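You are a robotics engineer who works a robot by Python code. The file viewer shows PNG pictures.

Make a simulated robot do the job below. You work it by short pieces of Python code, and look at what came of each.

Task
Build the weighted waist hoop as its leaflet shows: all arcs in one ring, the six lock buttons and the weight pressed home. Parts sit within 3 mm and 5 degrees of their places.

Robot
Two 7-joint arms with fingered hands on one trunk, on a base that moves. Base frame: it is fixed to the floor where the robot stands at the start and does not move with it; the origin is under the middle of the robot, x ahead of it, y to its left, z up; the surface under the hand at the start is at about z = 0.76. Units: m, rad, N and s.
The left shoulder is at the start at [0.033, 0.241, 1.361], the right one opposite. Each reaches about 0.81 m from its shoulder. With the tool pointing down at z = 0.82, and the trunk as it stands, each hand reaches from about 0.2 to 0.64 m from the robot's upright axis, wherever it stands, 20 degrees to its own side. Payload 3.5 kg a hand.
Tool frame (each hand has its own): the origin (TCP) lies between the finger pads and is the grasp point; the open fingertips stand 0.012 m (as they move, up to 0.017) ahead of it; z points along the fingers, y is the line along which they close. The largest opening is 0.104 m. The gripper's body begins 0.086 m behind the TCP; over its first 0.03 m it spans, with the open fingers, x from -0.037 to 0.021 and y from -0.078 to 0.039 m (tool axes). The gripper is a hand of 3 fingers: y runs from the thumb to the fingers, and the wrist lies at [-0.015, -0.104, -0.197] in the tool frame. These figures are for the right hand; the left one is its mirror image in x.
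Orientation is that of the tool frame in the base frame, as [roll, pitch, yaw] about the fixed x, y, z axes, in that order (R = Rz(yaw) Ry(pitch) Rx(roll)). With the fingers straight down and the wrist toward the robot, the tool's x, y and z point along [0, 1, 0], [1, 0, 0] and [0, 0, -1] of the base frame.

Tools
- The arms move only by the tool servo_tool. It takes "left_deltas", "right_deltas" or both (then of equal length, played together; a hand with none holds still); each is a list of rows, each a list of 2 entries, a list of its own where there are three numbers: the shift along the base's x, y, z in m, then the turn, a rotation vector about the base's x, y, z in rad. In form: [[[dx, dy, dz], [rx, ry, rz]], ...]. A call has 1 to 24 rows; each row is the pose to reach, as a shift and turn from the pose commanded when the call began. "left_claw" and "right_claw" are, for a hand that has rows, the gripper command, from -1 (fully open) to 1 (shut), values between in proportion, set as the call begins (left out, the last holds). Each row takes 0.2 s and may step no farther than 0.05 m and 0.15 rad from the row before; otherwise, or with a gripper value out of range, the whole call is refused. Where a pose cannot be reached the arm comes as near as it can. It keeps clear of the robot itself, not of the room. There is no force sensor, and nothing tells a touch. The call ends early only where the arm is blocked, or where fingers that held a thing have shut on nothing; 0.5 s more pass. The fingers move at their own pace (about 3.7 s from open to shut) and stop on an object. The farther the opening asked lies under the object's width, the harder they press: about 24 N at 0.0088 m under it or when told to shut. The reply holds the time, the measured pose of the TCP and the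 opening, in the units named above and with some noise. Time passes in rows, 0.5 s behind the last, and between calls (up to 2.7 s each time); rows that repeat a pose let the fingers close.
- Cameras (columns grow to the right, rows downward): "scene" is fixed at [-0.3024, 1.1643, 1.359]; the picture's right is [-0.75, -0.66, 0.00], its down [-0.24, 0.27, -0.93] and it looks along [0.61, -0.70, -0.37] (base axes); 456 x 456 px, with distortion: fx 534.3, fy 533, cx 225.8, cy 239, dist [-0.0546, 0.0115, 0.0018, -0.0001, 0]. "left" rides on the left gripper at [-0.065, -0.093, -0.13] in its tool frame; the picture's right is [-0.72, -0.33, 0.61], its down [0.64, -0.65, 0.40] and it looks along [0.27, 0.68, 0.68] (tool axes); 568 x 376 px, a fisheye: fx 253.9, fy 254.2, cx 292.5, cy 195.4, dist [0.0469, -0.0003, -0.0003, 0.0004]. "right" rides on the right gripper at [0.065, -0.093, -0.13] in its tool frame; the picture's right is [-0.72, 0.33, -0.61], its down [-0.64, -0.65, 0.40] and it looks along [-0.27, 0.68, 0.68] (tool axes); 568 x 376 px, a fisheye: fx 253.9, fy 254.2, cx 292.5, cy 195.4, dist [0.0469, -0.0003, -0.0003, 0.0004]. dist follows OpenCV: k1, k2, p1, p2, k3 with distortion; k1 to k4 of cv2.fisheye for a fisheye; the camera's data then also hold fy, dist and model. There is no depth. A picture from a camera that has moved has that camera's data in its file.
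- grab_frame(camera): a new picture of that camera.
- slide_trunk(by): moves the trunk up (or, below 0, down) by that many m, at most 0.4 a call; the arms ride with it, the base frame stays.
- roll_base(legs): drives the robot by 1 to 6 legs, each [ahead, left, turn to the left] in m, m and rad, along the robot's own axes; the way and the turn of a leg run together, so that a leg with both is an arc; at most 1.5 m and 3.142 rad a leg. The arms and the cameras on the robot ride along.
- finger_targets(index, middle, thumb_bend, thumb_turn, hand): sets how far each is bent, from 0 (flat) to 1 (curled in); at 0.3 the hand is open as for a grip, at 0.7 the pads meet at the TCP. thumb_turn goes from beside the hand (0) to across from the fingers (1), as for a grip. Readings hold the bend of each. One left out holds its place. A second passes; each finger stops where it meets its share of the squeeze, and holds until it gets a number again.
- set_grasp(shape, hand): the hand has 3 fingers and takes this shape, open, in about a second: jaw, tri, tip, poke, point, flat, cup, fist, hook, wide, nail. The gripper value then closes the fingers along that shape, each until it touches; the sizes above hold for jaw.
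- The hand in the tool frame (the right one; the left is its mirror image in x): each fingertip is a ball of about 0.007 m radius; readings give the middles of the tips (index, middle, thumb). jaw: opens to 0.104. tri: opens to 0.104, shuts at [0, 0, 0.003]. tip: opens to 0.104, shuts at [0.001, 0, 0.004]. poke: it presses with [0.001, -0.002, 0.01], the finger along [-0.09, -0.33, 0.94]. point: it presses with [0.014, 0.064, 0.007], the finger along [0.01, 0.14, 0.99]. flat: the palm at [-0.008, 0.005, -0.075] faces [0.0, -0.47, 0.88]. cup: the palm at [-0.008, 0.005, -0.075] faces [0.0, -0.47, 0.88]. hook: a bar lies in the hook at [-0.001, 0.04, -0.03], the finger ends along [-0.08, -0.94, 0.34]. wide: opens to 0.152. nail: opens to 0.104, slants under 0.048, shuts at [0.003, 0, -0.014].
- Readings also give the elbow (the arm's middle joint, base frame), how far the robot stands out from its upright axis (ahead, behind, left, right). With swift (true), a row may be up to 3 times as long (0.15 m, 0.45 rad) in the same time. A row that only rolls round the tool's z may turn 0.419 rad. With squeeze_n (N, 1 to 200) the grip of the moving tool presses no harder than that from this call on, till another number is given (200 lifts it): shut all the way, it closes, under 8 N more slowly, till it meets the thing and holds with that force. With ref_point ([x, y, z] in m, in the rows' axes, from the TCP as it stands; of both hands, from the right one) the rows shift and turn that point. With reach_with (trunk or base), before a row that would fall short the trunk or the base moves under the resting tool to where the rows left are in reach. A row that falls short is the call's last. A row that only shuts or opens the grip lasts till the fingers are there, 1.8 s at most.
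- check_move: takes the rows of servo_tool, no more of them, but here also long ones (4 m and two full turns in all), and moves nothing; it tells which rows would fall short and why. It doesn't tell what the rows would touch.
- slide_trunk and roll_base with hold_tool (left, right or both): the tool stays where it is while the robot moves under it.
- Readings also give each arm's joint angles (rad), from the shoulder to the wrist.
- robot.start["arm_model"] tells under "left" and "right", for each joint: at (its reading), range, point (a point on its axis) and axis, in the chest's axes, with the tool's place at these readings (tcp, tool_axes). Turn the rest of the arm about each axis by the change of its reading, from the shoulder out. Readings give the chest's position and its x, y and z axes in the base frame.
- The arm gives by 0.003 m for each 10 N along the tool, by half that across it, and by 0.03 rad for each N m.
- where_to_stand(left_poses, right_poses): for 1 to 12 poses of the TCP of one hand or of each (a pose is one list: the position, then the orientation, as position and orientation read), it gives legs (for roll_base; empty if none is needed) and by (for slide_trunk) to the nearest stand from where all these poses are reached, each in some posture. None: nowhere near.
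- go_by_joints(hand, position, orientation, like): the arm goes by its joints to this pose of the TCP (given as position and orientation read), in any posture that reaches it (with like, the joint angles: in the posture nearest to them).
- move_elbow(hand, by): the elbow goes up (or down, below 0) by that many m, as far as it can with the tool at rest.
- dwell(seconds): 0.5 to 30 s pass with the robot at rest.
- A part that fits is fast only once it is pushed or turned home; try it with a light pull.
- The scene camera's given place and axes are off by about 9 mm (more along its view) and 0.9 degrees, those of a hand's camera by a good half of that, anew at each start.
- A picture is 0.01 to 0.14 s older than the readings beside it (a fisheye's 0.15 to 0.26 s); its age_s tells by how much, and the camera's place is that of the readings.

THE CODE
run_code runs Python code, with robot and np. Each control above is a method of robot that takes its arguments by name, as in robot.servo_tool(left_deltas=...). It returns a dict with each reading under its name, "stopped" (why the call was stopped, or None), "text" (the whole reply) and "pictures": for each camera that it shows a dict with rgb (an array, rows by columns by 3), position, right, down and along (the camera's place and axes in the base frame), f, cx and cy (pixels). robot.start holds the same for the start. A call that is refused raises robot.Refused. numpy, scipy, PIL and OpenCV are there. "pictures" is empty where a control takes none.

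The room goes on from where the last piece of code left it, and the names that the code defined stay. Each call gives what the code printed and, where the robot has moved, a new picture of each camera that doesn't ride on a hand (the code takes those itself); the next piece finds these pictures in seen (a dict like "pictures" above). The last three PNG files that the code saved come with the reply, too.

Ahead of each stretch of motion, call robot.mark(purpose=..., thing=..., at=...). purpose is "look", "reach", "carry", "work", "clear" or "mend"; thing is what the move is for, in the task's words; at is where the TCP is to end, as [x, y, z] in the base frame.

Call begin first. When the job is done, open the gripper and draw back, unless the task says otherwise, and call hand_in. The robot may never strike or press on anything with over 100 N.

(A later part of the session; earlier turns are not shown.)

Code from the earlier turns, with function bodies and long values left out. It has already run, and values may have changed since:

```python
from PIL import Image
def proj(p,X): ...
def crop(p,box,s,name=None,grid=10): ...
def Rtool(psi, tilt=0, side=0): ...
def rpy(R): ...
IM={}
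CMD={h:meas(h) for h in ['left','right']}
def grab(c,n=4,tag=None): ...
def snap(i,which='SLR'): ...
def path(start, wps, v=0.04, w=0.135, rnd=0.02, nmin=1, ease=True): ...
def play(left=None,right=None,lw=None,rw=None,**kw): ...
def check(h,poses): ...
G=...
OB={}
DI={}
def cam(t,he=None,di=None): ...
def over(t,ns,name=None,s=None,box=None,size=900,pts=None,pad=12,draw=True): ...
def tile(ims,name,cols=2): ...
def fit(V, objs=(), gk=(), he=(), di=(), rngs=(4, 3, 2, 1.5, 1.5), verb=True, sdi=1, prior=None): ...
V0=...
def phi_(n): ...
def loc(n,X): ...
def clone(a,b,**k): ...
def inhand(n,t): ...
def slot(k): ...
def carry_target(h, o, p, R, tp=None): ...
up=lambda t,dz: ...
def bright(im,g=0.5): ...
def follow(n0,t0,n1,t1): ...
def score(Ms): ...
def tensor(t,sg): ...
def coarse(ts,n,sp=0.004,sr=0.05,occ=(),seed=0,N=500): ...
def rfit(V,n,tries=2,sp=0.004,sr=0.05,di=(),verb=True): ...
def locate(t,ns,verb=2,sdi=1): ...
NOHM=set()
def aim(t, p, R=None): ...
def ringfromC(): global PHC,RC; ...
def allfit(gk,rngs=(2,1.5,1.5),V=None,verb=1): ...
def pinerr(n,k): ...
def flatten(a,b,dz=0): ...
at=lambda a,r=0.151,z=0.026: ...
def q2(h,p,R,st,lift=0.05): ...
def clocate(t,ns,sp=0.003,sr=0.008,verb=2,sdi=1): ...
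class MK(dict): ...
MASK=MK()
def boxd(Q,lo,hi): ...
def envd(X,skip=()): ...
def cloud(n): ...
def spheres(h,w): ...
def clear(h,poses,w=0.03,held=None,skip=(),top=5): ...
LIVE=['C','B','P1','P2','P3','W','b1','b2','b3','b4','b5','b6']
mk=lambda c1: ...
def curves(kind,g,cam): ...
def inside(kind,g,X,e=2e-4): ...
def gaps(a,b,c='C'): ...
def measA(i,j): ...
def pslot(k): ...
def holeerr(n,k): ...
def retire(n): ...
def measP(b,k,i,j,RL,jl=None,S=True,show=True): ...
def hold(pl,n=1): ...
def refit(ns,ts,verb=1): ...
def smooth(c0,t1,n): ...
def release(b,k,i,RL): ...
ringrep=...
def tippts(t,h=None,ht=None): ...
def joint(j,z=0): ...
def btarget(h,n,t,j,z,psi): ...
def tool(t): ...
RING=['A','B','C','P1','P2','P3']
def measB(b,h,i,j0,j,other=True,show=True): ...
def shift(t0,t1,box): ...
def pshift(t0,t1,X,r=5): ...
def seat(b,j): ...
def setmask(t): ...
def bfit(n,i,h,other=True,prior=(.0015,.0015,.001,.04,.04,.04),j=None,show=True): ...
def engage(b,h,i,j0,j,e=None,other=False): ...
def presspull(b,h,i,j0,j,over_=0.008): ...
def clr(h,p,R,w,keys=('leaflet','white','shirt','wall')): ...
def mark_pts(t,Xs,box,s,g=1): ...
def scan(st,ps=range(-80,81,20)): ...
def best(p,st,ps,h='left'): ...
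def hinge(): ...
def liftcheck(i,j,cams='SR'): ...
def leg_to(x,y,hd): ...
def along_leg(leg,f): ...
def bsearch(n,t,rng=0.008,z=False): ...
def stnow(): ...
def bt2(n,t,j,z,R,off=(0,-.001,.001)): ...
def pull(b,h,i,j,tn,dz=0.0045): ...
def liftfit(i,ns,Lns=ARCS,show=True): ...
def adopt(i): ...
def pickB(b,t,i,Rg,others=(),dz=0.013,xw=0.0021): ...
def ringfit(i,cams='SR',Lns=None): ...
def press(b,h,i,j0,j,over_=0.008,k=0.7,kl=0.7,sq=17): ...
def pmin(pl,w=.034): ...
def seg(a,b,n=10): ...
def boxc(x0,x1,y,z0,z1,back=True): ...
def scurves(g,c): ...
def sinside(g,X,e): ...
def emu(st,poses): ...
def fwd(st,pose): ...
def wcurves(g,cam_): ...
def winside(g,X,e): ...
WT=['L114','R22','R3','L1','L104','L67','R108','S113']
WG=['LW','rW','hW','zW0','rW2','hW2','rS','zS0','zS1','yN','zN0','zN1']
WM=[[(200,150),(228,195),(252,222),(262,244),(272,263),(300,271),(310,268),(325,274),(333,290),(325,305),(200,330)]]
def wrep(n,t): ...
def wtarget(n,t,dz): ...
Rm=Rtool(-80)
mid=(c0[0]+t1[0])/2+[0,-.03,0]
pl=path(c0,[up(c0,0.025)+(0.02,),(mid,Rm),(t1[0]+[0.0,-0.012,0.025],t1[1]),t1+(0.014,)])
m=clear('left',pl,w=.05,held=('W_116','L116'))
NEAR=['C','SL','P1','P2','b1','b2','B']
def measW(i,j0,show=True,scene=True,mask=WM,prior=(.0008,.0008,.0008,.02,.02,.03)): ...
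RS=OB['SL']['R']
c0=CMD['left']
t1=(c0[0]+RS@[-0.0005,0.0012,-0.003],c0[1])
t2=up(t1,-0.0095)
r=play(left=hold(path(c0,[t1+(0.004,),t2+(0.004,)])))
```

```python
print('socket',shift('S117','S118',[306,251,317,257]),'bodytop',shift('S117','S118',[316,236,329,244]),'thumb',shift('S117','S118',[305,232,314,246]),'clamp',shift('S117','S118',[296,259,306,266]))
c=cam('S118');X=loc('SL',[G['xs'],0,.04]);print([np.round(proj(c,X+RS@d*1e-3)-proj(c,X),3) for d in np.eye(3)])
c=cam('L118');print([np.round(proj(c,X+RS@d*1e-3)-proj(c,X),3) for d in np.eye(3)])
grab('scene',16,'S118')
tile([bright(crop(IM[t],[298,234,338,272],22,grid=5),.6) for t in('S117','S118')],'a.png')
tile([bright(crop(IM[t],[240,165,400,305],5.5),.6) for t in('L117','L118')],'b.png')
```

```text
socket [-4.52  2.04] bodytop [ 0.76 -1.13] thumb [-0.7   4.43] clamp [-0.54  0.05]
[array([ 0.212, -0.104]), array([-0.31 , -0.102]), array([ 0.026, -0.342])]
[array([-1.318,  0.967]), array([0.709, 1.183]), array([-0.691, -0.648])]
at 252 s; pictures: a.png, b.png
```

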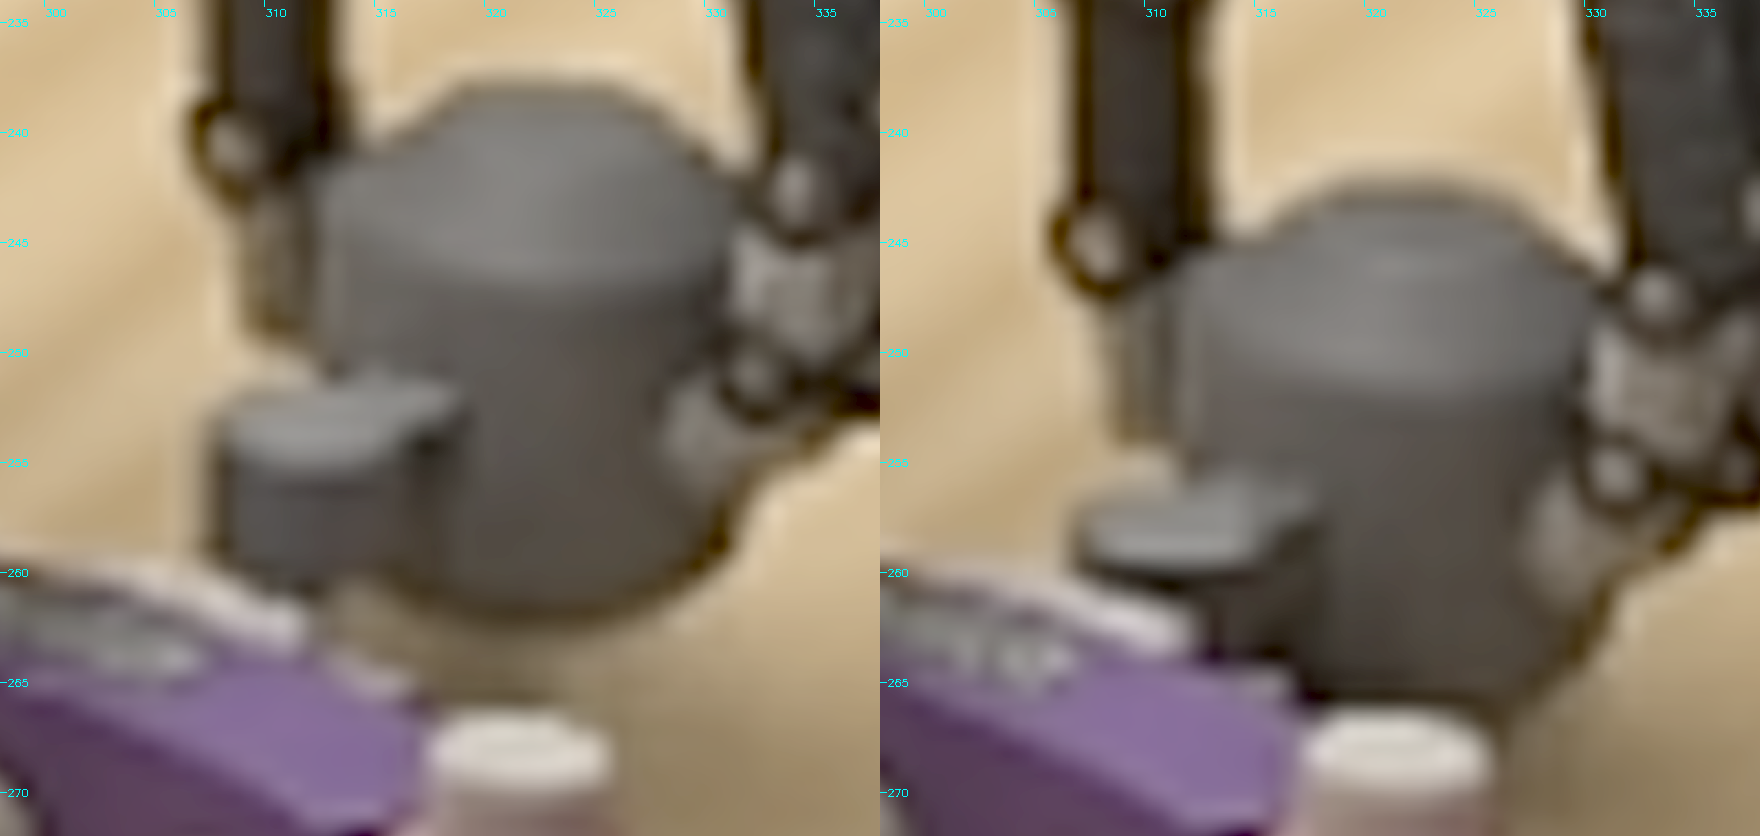

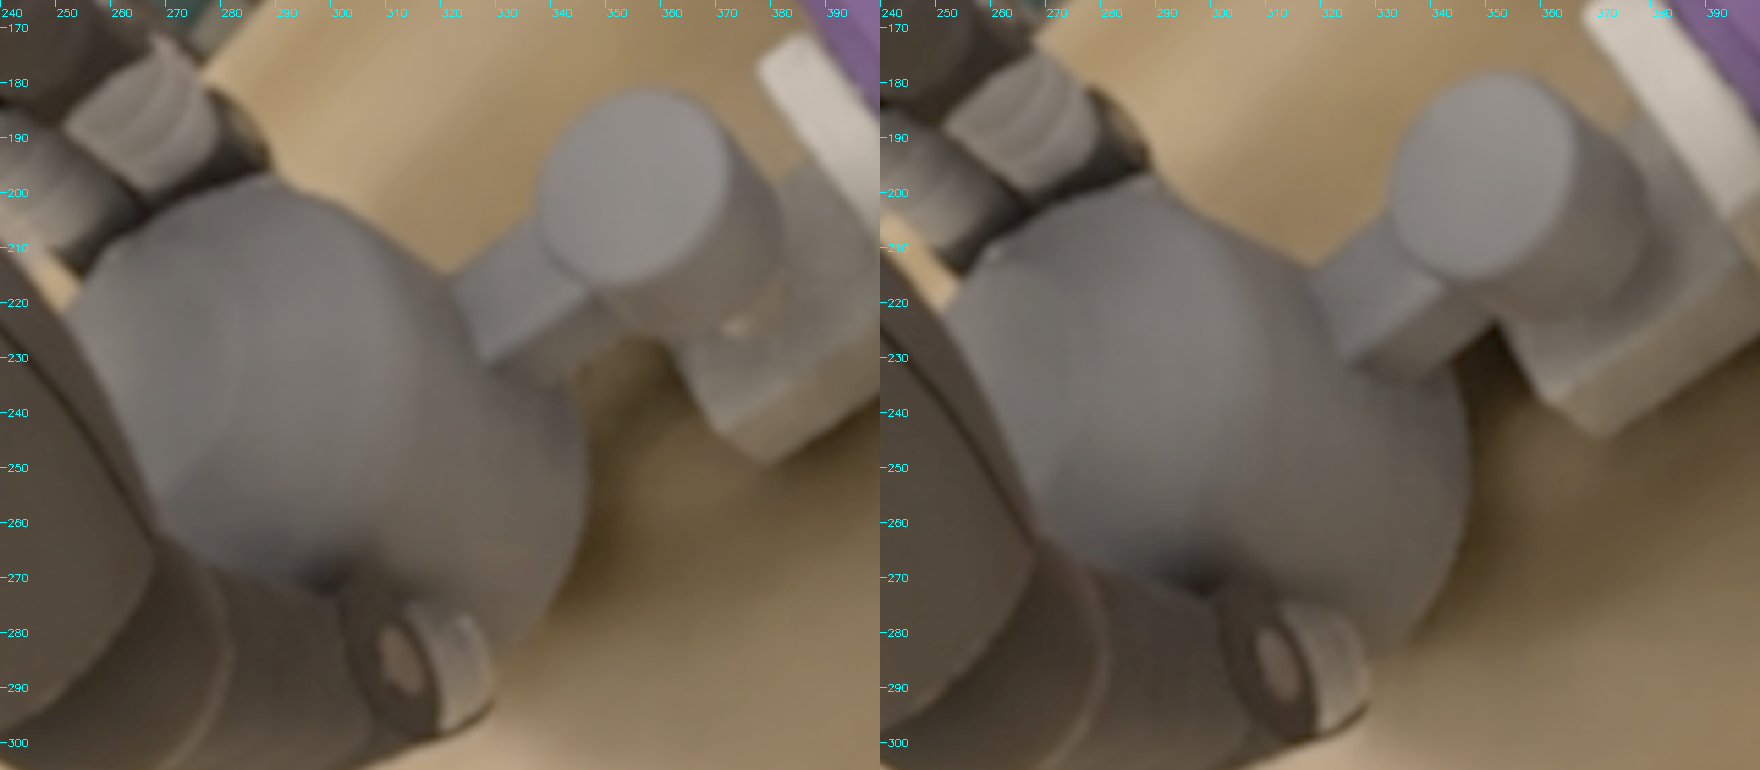

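```python
c0=CMD['left'];t3=(c0[0]+RS@[0.0003,0,-0.0045],c0[1])
r=play(left=hold(smooth(c0,t3,2),2));print(r['left_fingertips']);grab('left',10,'L119');grab('scene',10,'S119')
follow('W_117','L117','W_118','L118');measW(119,118)
```

```text
left t 253.0 p [ 0.3934 -0.0303  0.7954] err mm [-0.1  0.7  2.6] mrad [ 3.  -0.5  1.6] w 0.0447 q [0.536, 0.86, -1.04, 1.798, 1.461, -1.52, -1.881] el [0.4108, 0.2108, 1.0729] chest z 1.2621
[[-0.007, 0.0282, 0.0043], [0.0109, 0.0278, 0.0045], [0.0014, -0.035, 0.0033]]
hand cam mouth-seat (radial,tangent,z) [-0.4   0.52  1.18] top [-0.1  -0.15  1.16] rpy [ 2.15  0.99 -0.34]
socket mouth in hand [-48.7  -7.6  15. ] body [ 3.  -3.6  3.6] axes [0.998 0.07  0.003] [ 0.001  0.027 -1.   ]
true-meas [-1.4 -0.1 -3. ]
with scene mouth-seat (radial,tangent,z) [-0.5   0.73  1.62] top [-0.19  0.09  1.61] rpy [ 2.04  1.   -0.24]
at 253 s; pictures: scene, a.png
```

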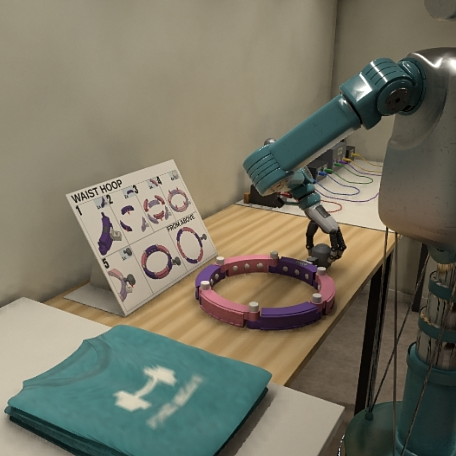

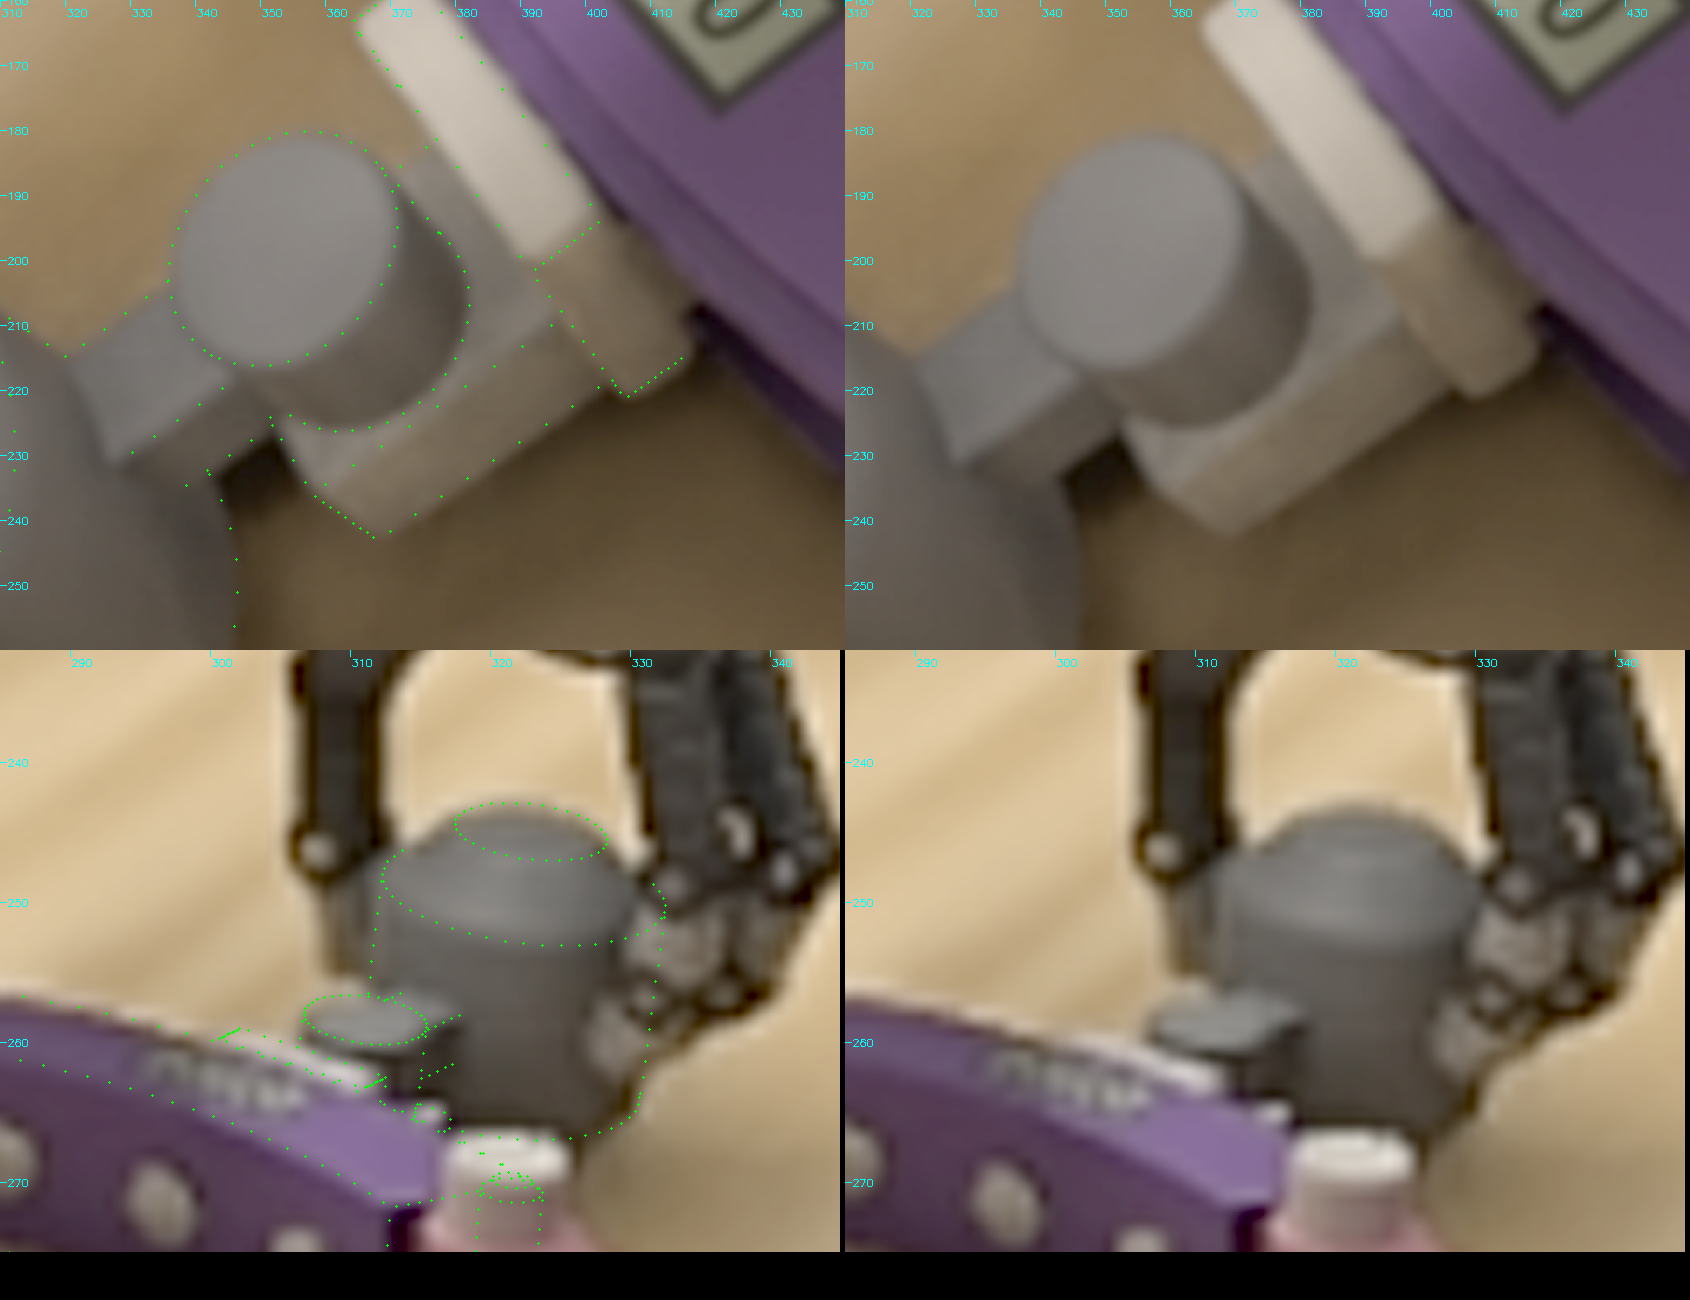

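```python
clone('W_119','W');LIVE.append('W')
c0=up(CMD['left'],0.0015);Rb=c0[1];th=np.array([0,-0.047,0])
wp=[(c0[0]+Rb@(np.array([x,y,0])-th)+[0,0,z],Rb,v) for x,y,z,v in[(-.03,-.041,.017,.018),(-.0485,-.022,.022,.018),(-.0485,-.0072,.022,.014)]]
pl=path(c0,wp);m=clear('left',pl,w=.077);r=check('left',pl+[up(pl[-1],-.02)]);print(len(pl))
if 'every row is in reach' in r['text'] and m>0.004:
    robot.mark(purpose='reach',thing='weight',at=up(pl[-1],-.01)[0].tolist())
    r=play(left=[c0],squeeze_n=8);r=play(left=[c0],lw=0.077);print(r['left_fingertips'])
    r=play(left=hold(pl));print(r['left_fingertips']);grab('left',10,'L120');grab('scene',10,'S120')
    Image.fromarray(IM['L120']['rgb']).resize((1136,752),Image.LANCZOS).save('a.png');Image.fromarray(bright(crop(IM['S120'],[280,210,370,290],10),.7)).save('b.png')
```

```text
clearance [('W', (0.007, 4, 2)), ('C', (0.015, 5, 2)), ('P2', (0.048, 4, 0)), ('b2', (0.049, 4, 0)), ('b1', (0.065, 3, 10))]
every row is in reach
left fingertips at the last pose, as now bent (base frame): [[0.323, 0.022, 0.792], [0.324, 0.005, 0.792], [0.387, 0.017, 0.793]]
7
left t 253.7 p [ 0.3934 -0.0302  0.7942] err mm [-0.1  0.8 -0.1] mrad [ 3.  -0.5  1.6] w 0.0463 q [0.536, 0.86, -1.04, 1.801, 1.459, -1.52, -1.878] el [0.4108, 0.2108, 1.0729] chest z 1.2621
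left t 255.2 p [ 0.3931 -0.0301  0.7935] err mm [-0.4  0.9 -0.8] mrad [ 3.  -0.5  1.6] w 0.075 q [0.538, 0.86, -1.04, 1.803, 1.461, -1.52, -1.876] el [0.4108, 0.2108, 1.0729] chest z 1.2621
[[-0.0062, 0.0461, 0.0041], [0.0106, 0.0452, 0.0037], [0.0007, -0.0463, 0.0026]]
left t 256.9 p [0.3525 0.0164 0.8158] err mm [ 0.5  0.4 -0.5] mrad [ 2.1 -2.5  1.6] w 0.0745 q [0.414, 1.059, -1.023, 2.051, 1.464, -1.433, -1.826] el [0.3943, 0.261, 1.1045] chest z 1.2621
[[-0.0062, 0.0461, 0.0041], [0.0106, 0.0452, 0.0037], [0.0007, -0.0463, 0.0026]]
at 257 s; pictures: scene, a.png, b.png
```

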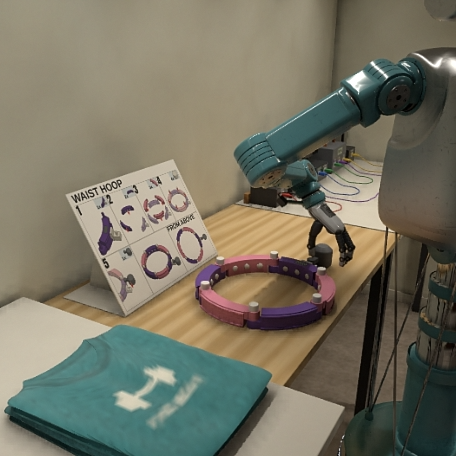

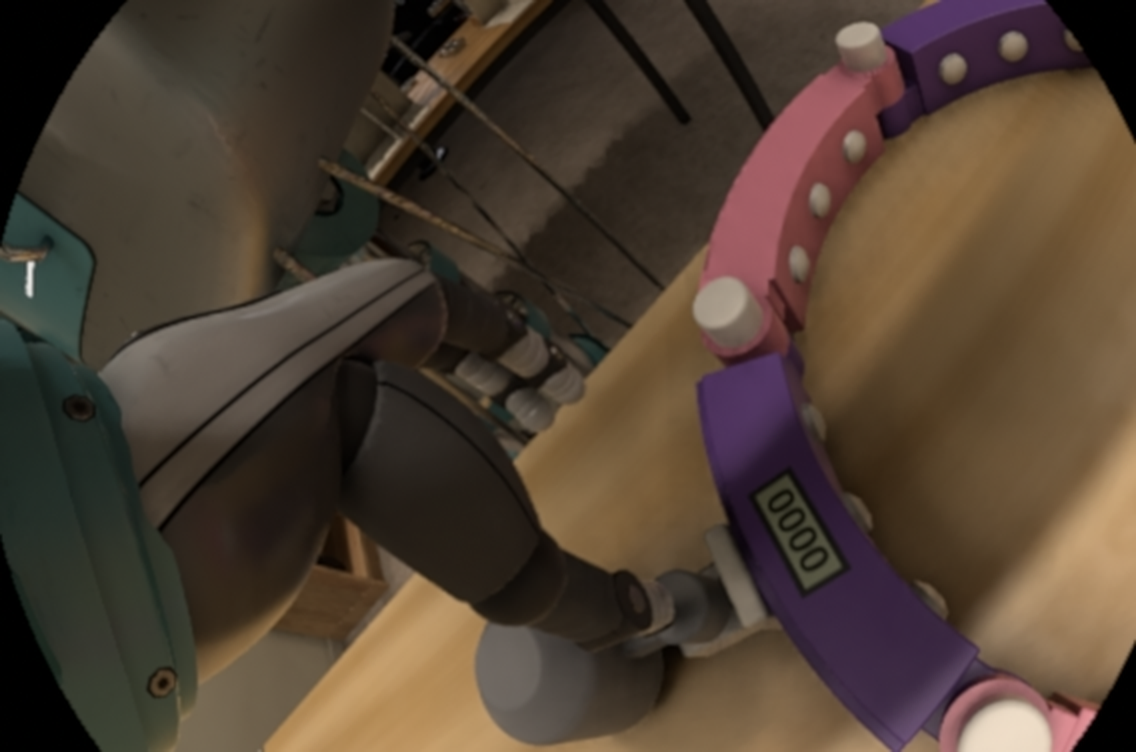

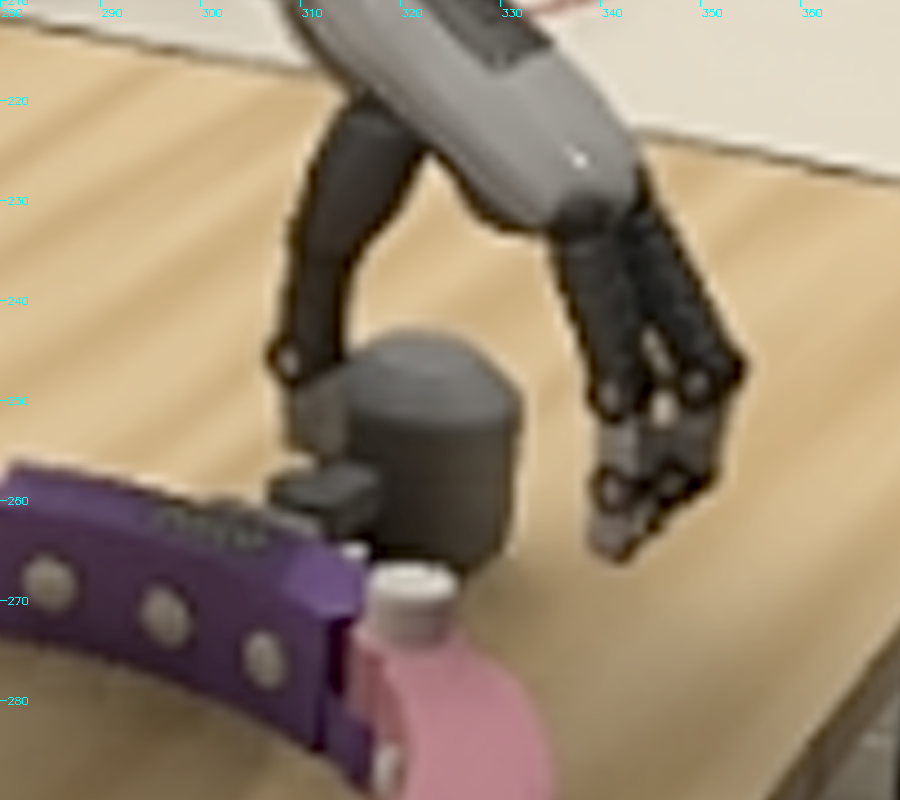

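```python
TM=[[(150,130),(228,195),(272,263),(305,283),(325,286),(339,298),(338,316),(295,326),(235,306),(150,300)]]
def restW(i,n0,mask=TM,near=NEAR+['b6'],flat=False,box=[225,250,400,376]):
    t='L%d'%i;n='W_%d'%i;NOHM.add(t);MASK[t]=mask
    clocate(t,[k for k in near if k!='SL'],sp=.002,sr=.005,verb=0,sdi=2);locate(t,near,verb=0,sdi=2);clone(n0,n)
    Ms=fit({t:near+[n],'S%d'%i:['C','SL','b2',n]},[n],rngs=(3,2,1.5),verb=0,prior=(.0015,.0015,.0015,.02,.02,.05));R=OB['SL']['R']
    print(' '.join('%s/%s:%d,%.2f'%(m['t'],m['n'],len(m['r']),np.median(abs(m['r']))) for m in Ms))
    print('mouth-seat',np.round(R.T@(loc(n,[0,0,G['zS0']])-loc('SL',[G['xs'],0,G['zS0']]))*1e3,2),'rpy',np.round(np.degrees(rpy(R.T@OB[n]['R'])),2))
    p_,R_=tool(t);print('thumb-socket top',np.round(R.T@(p_+R_@IM[t]['st']['left_fingertips'][2]-loc(n,[0,0,G['zS1']]))*1e3,1),'true-meas',np.round((p_-IM[t]['st']['left_position'])*1e3,1))
    tile([bright(over(t,['SL',n],box=box,s=5,draw=d),.6) for d in(1,0)]+[bright(over('S%d'%i,['C','SL',n],box=[285,232,345,275],s=14,draw=d),.6) for d in(1,0)],'a.png')
restW(120,'W_119')
```

```text
L120/C:83,0.46 L120/SL:50,0.45 L120/P1:15,0.65 L120/P2:106,0.58 L120/b1:23,0.67 L120/b2:51,0.20 L120/B:63,0.29 L120/b6:50,0.22 L120/W_120:82,0.25 S120/C:107,0.21 S120/SL:4,0.08 S120/b2:46,0.18 S120/W_120:116,0.32
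mouth-seat [-0.18  0.13  1.28] rpy [ 0.31 -0.52 -0.1 ]
thumb-socket top [ 1.9 -0.5 16.8] true-meas [-1.9 -0.4 -0.4]
at 257 s; pictures: a.png
```

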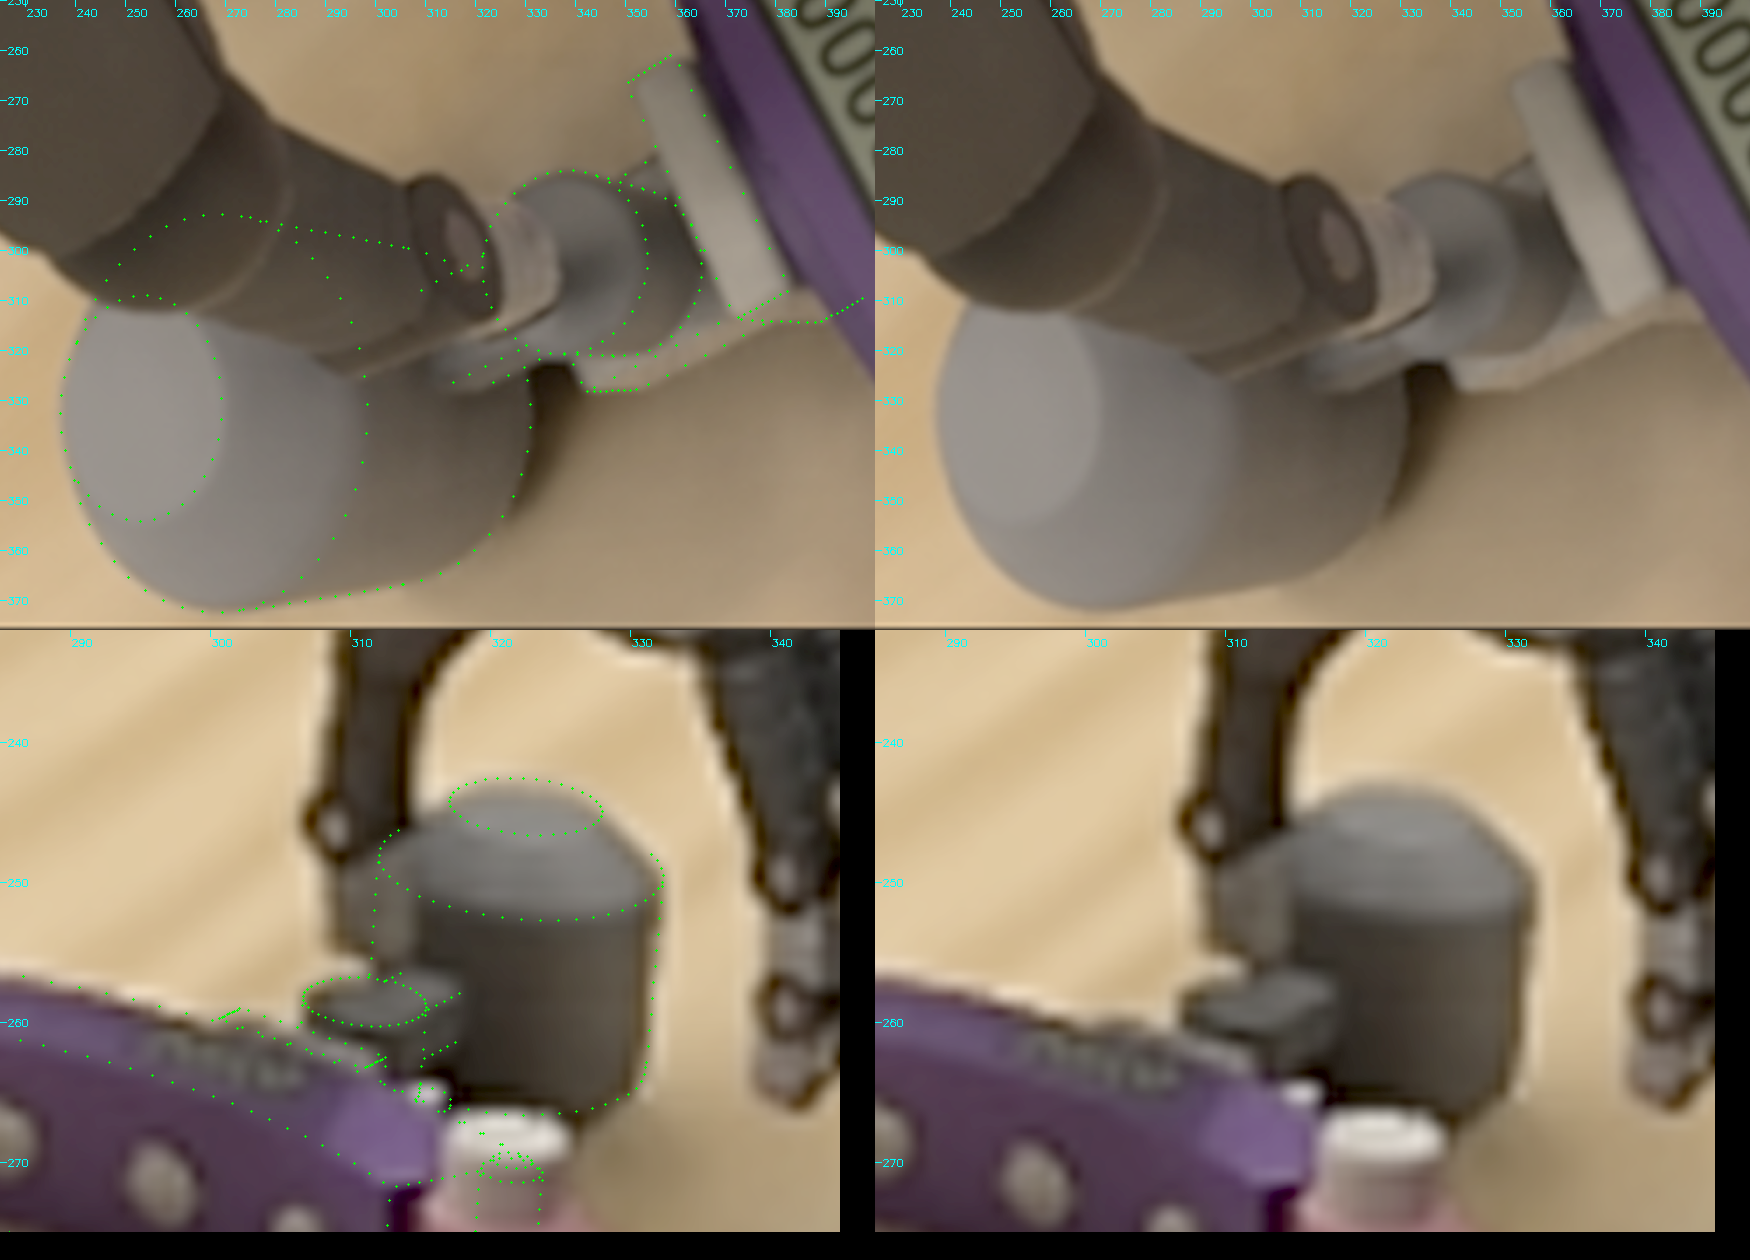

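```python
c0=CMD['left'];cp=(c0[0]+RS@[-0.0012,0.0004,0],c0[1]);robot.mark(purpose='work',thing='weight',at=up(cp,-0.009)[0].tolist())
r=play(left=hold([up(cp,-d) for d in(.003,.007,.011,.015,.0175)]));print(r['left_fingertips']);grab('left',10,'L121');grab('scene',10,'S121')
restW(121,'W_120')
```

```text
left t 258.2 p [0.3506 0.0157 0.8069] err mm [-1.8 -1.5  8.1] mrad [  3.2 -31.5   2.5] w 0.0776 q [0.4, 1.049, -1.035, 2.044, 1.417, -1.408, -1.82] el [0.3919, 0.2574, 1.1017] chest z 1.2633
[[-0.0062, 0.0461, 0.0041], [0.0106, 0.0452, 0.0037], [-0.0009, -0.0469, 0.0027]]
L121/C:82,0.44 L121/SL:43,0.26 L121/P1:14,0.70 L121/P2:106,0.55 L121/b1:21,0.79 L121/b2:50,0.19 L121/B:55,0.33 L121/b6:43,0.24 L121/W_121:61,0.24 S121/C:106,0.20 S121/SL:4,0.08 S121/b2:46,0.18 S121/W_121:116,0.38
mouth-seat [-0.44 -0.14  0.01] rpy [-0.15 -1.02  0.12]
thumb-socket top [-0.4 -2.  10. ] true-meas [-2.1  1.4 -0.3]
at 258 s; pictures: scene, a.png
```

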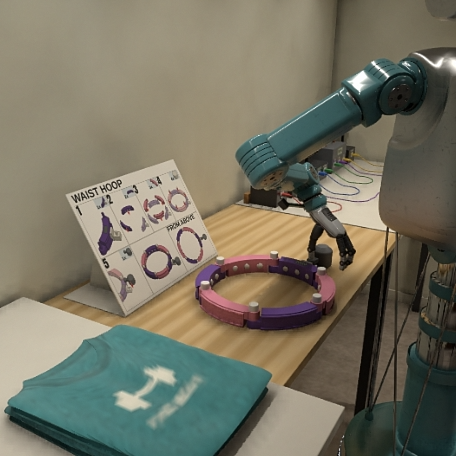

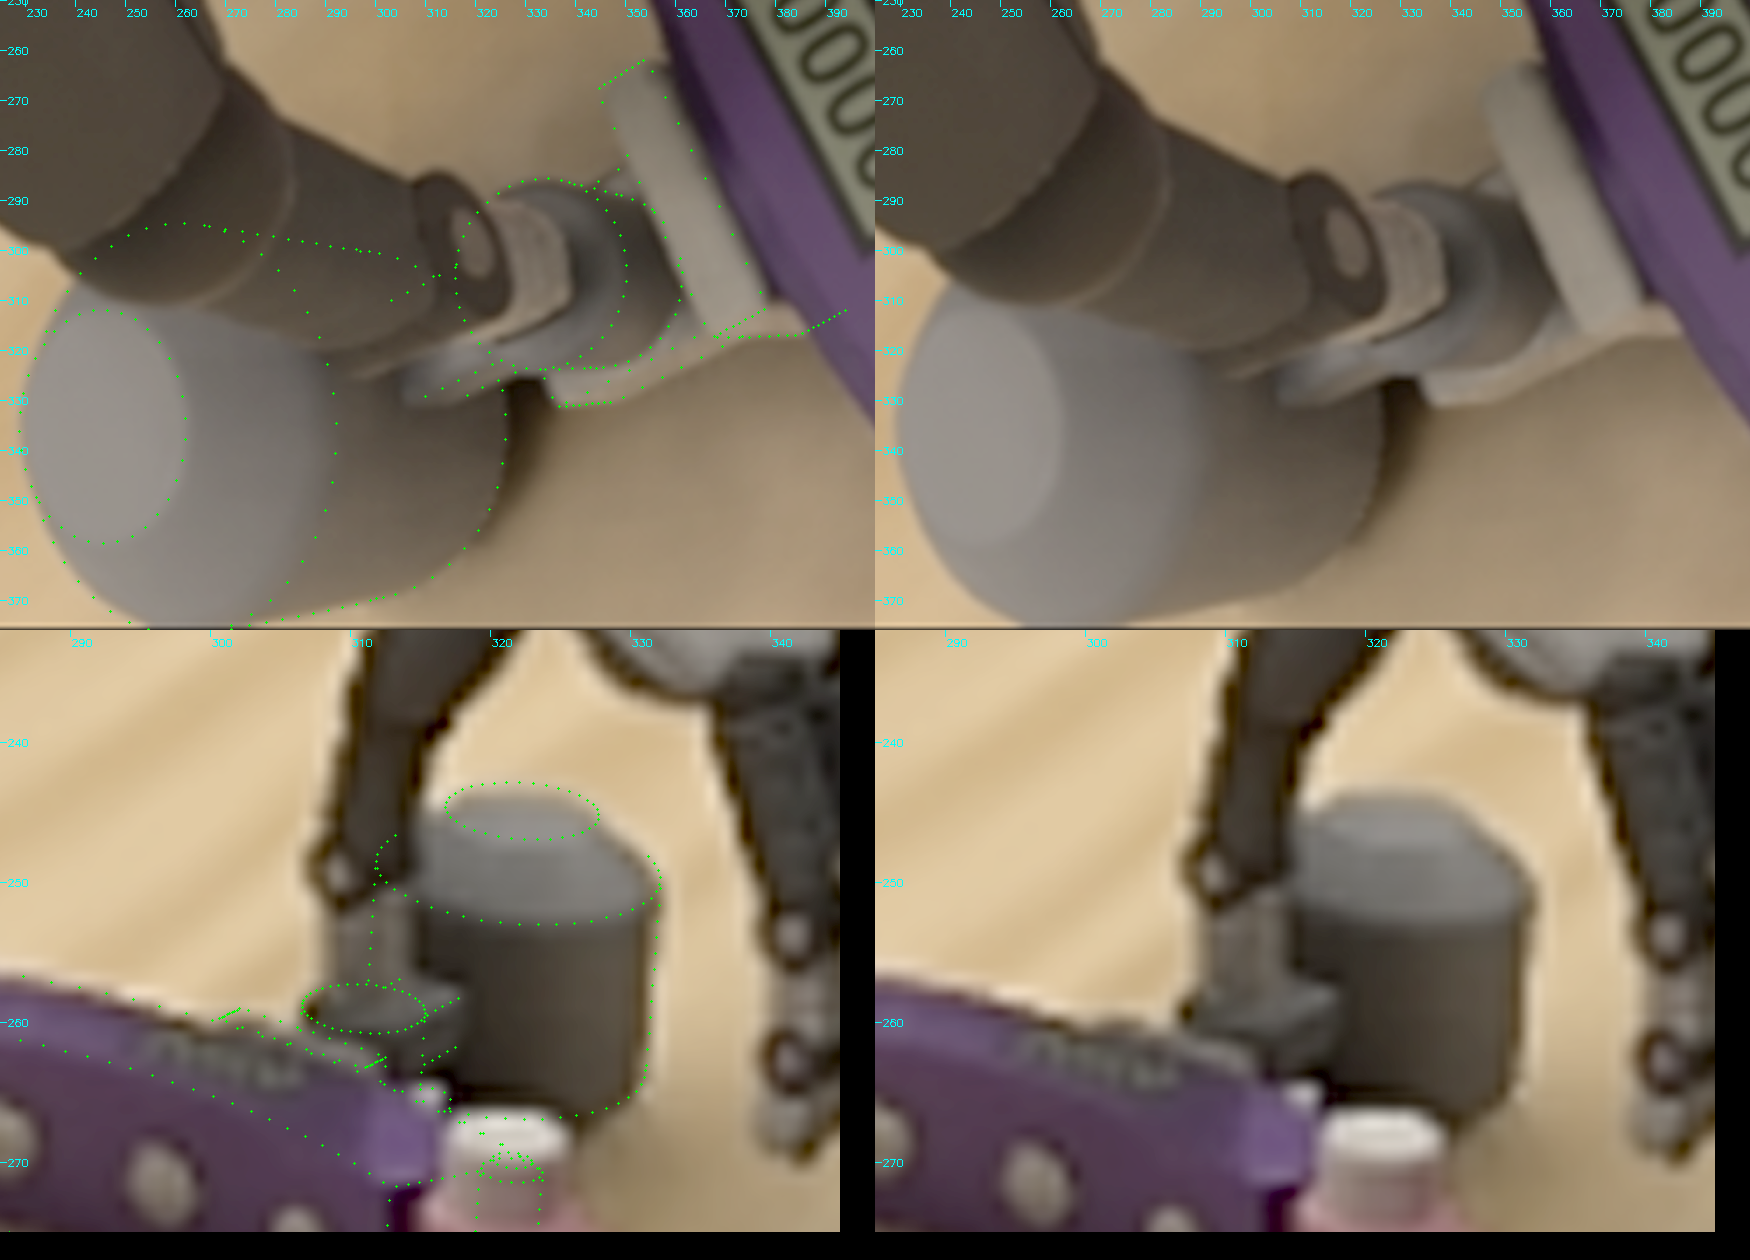

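```python
clone('W_121','W')
tg=(np.array([0.3935,-0.0310,0.7943]),Rb)
pl=path(CMD['left'],[up(cp,0.0)+(0.012,),wp[1],wp[0],tg+(0.016,)]);m=clear('left',pl[2:],w=.077);r=check('left',pl);print(len(pl))
if 'every row is in reach' in r['text'] and m>0.004:
    robot.mark(purpose='work',thing='weight',at=tg[0].tolist())
    r=play(left=hold(pl));grab('left',10,'L122');grab('scene',10,'S122')
    for t in('L120','L122'):V0[t]=[k for k in NEAR+['b6'] if k!='SL']
    NOHM.add('L122');MASK['L122']=WM;clocate('L122',V0['L122'],verb=0,sdi=2);V0['S122']=list(RING);refit(RING,['S122','L122','L120']);hinge();ringrep();clone('C','SL',kind='slider')
    restW(122,'W_121',mask=WM,box=[255,150,430,290]);wrep('W_122','L122')
```

```text
clearance [('W', (0.009, 0, 2)), ('C', (0.017, 0, 2)), ('P2', (0.048, 0, 0)), ('b2', (0.049, 0, 0)), ('b1', (0.065, 1, 10))]
every row is in reach
left fingertips at the last pose, as now bent (base frame): [[0.347, -0.026, 0.79], [0.348, -0.043, 0.79], [0.44, -0.028, 0.791]]
8
left t 260.3 p [ 0.3937 -0.0312  0.7948] err mm [ 0.2 -0.2  0.5] mrad [3.  0.7 1.6] w 0.077 q [0.531, 0.859, -1.033, 1.799, 1.456, -1.524, -1.88] el [0.409, 0.2095, 1.0724] chest z 1.2618
S122/b1:43,0.25 S122/b6:46,0.23 S122/b5:44,0.22 L122/C:65,0.22 L122/b1:37,0.25 L122/b2:52,0.31 L120/C:87,0.33 L120/b1:23,0.31
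A [0.5374 0.2844 0.7576] [ 0.    0.   27.41]
B [0.2755 0.2956 0.7576] [  0.     0.   148.65]
C [0.399  0.0641 0.7576] [  0.     0.   -91.77]
P1 [0.5319 0.1346 0.7576] [  0.     0.   -31.95]
P2 [0.2711 0.1439 0.7576] [   0.      0.   -152.28]
P3 [0.4088 0.3653 0.7576] [ 0.    0.   87.81]
b1 [0.4749 0.0818 0.7978] [0. 0. 0.]
b2 [0.3249 0.0863 0.7978] [0. 0. 0.]
b6 [0.2535 0.2203 0.7978] [0. 0. 0.]
b3 [0.3322 0.349  0.7978] [0. 0. 0.]
b4 [0.4834 0.3422 0.7978] [0. 0. 0.]
b5 [0.5537 0.2107 0.7978] [0. 0. 0.]
hinge angles [np.float64(-0.2), np.float64(-0.6), np.float64(0.4), np.float64(0.8), np.float64(-0.9), np.float64(0.5)]
centre [0.404  0.2148] radii [151.  150.7 150.4 150.7 152.7 150.6]
P1 [[-0.07, -0.62], [0.33, -0.87]] mid [ 0.1 -0.8] -0.18
A [[-0.09, -1.8], [1.81, -0.8]] mid [ 1.  -1.6] -0.82
P3 [[0.32, -0.6], [0.36, 0.5]] mid [ 0.5 -0.1] -0.42
B [[-0.47, 1.94], [0.48, 1.36]] mid [-0.1  1.5] 0.42
P2 [[0.93, 0.69], [-0.26, 0.05]] mid [0.3 0.5] -0.52
L122/C:63,0.16 L122/SL:51,0.69 L122/P1:26,0.14 L122/P2:76,0.14 L122/b1:37,0.28 L122/b2:52,0.30 L122/B:12,0.06 L122/W_122:81,0.34 S122/C:106,0.12 S122/SL:4,0.17 S122/b2:46,0.13 S122/W_122:108,0.29
mouth-seat [ 0.05  0.47 -0.3 ] rpy [ 0.97  0.03 -0.03]
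thumb-socket top [46.  42.3 -4.7] true-meas [-2.1  1.  -1.2]
socket mouth in hand [-48.8  -8.2  17.1] body [ 2.8 -4.5  5.3] axes [ 0.998  0.067 -0.005] [-0.006  0.018 -1.   ]
at 260 s; pictures: scene, a.png
```

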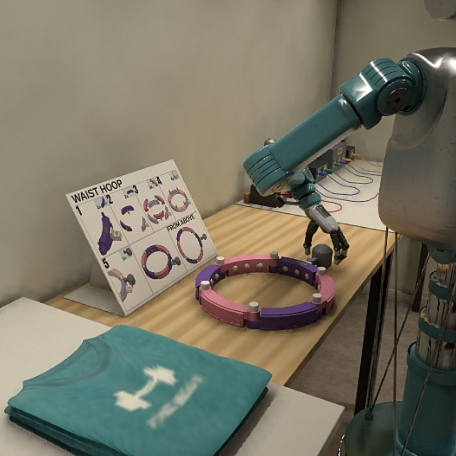

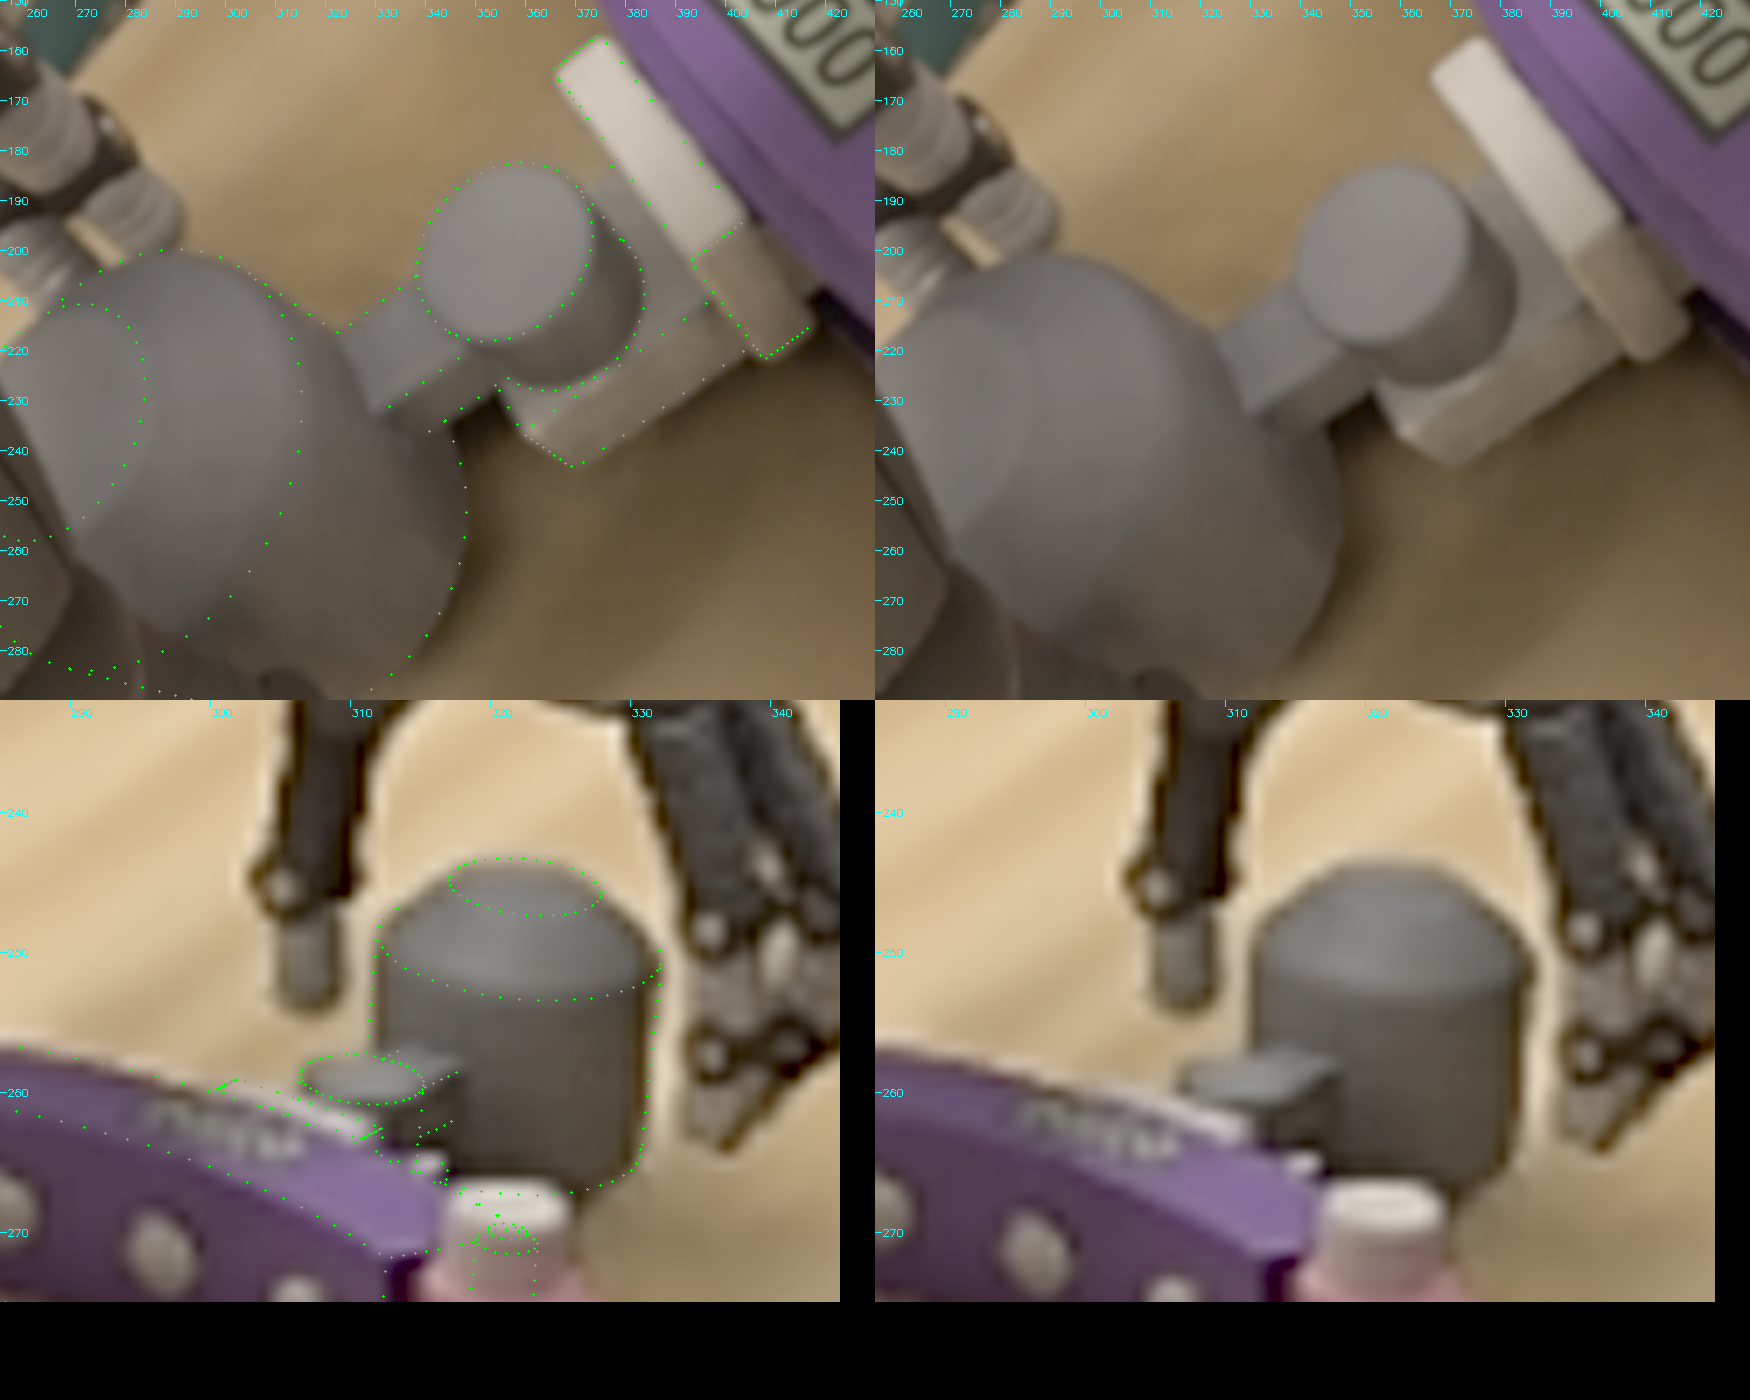

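```python
r=play(left=[tg],lw=0,squeeze_n=15);print(r['left_fingertips']);grab('left',10,'L123');grab('scene',10,'S123')
r=play(left=hold(smooth(tg,up(tg,0.006),3)));print(r['left_fingertips']);grab('left',10,'L124');grab('scene',10,'S124')
for nm,X in dict(socket=loc('W',[0,0,G['zS1']]),platform=loc('SL',[G['xp1'],G['yp'],.012]),clamp=loc('SL',[.024,G['yc'],.034]),display=loc('C',[0,0,.04]),b2=joint(0,.054),far=loc('P2',[-.015,-.02,.02])).items():
    c=cam('L122');q=proj(c,X);k=20 if nm=='socket' else 9;print(nm,shift('L123','L124',[q[0]-k,q[1]-k,q[0]+k,q[1]+k]),'if it stays down',np.round(proj(c,X-[0,0,.005])-q,1))
for nm,bx in dict(body=[315,241,329,249],clamp=[299,258,309,265],display=[293,259,305,266],b2=[315,264,328,274],b1=[268,248,280,260]).items():print(nm,shift('S123','S124',bx),shift('S122','S123',bx))
tile([bright(crop(IM[t],[310,150,440,260],6.5),.6) for t in('L123','L124')]+[bright(crop(IM[t],[265,232,345,290],10.5),.6) for t in('S123','S124')],'a.png')
```

```text
left t 262.4 p [ 0.3936 -0.0311  0.7947] err mm [ 0.1 -0.1  0.4] mrad [ 3.1 -1.5  1.6] w 0.046 q [0.531, 0.859, -1.033, 1.801, 1.456, -1.524, -1.88] el [0.409, 0.2095, 1.0724] chest z 1.2618
[[-0.0058, 0.0282, 0.0036], [0.0112, 0.028, 0.0047], [0.0003, -0.0347, 0.0032]]
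left t 263.2 p [ 0.3934 -0.0298  0.7984] err mm [-0.1  1.2 -1.9] mrad [ 1.   0.6 -0.4] w 0.0453 q [0.532, 0.867, -1.03, 1.819, 1.463, -1.529, -1.871] el [0.41, 0.2143, 1.0752] chest z 1.2618
[[-0.0058, 0.0282, 0.0036], [0.0112, 0.028, 0.0047], [0.0003, -0.0347, 0.0032]]
socket [1.67 1.34] if it stays down [3.4 3.2]
platform [1.27 2.58] if it stays down [2.9 2. ]
clamp [1.51 2.07] if it stays down [2.4 3.4]
display [-1.47 -0.58] if it stays down [2.1 4.6]
b2 [2.64 3.21] if it stays down [2.9 4.8]
far [1.11 3.29] if it stays down [1.6 4. ]
body [ 0.21 -1.3 ] [ 0.06 -0.01]
clamp [ 0.03 -0.42] [0.06 0.  ]
display [ 0.24 -0.31] [-0.06 -0.04]
b2 [-0.15 -0.05] [-0.06 -0.02]
b1 [-0.04 -0.04] [0.01 0.02]
at 263 s; pictures: scene, a.png
```

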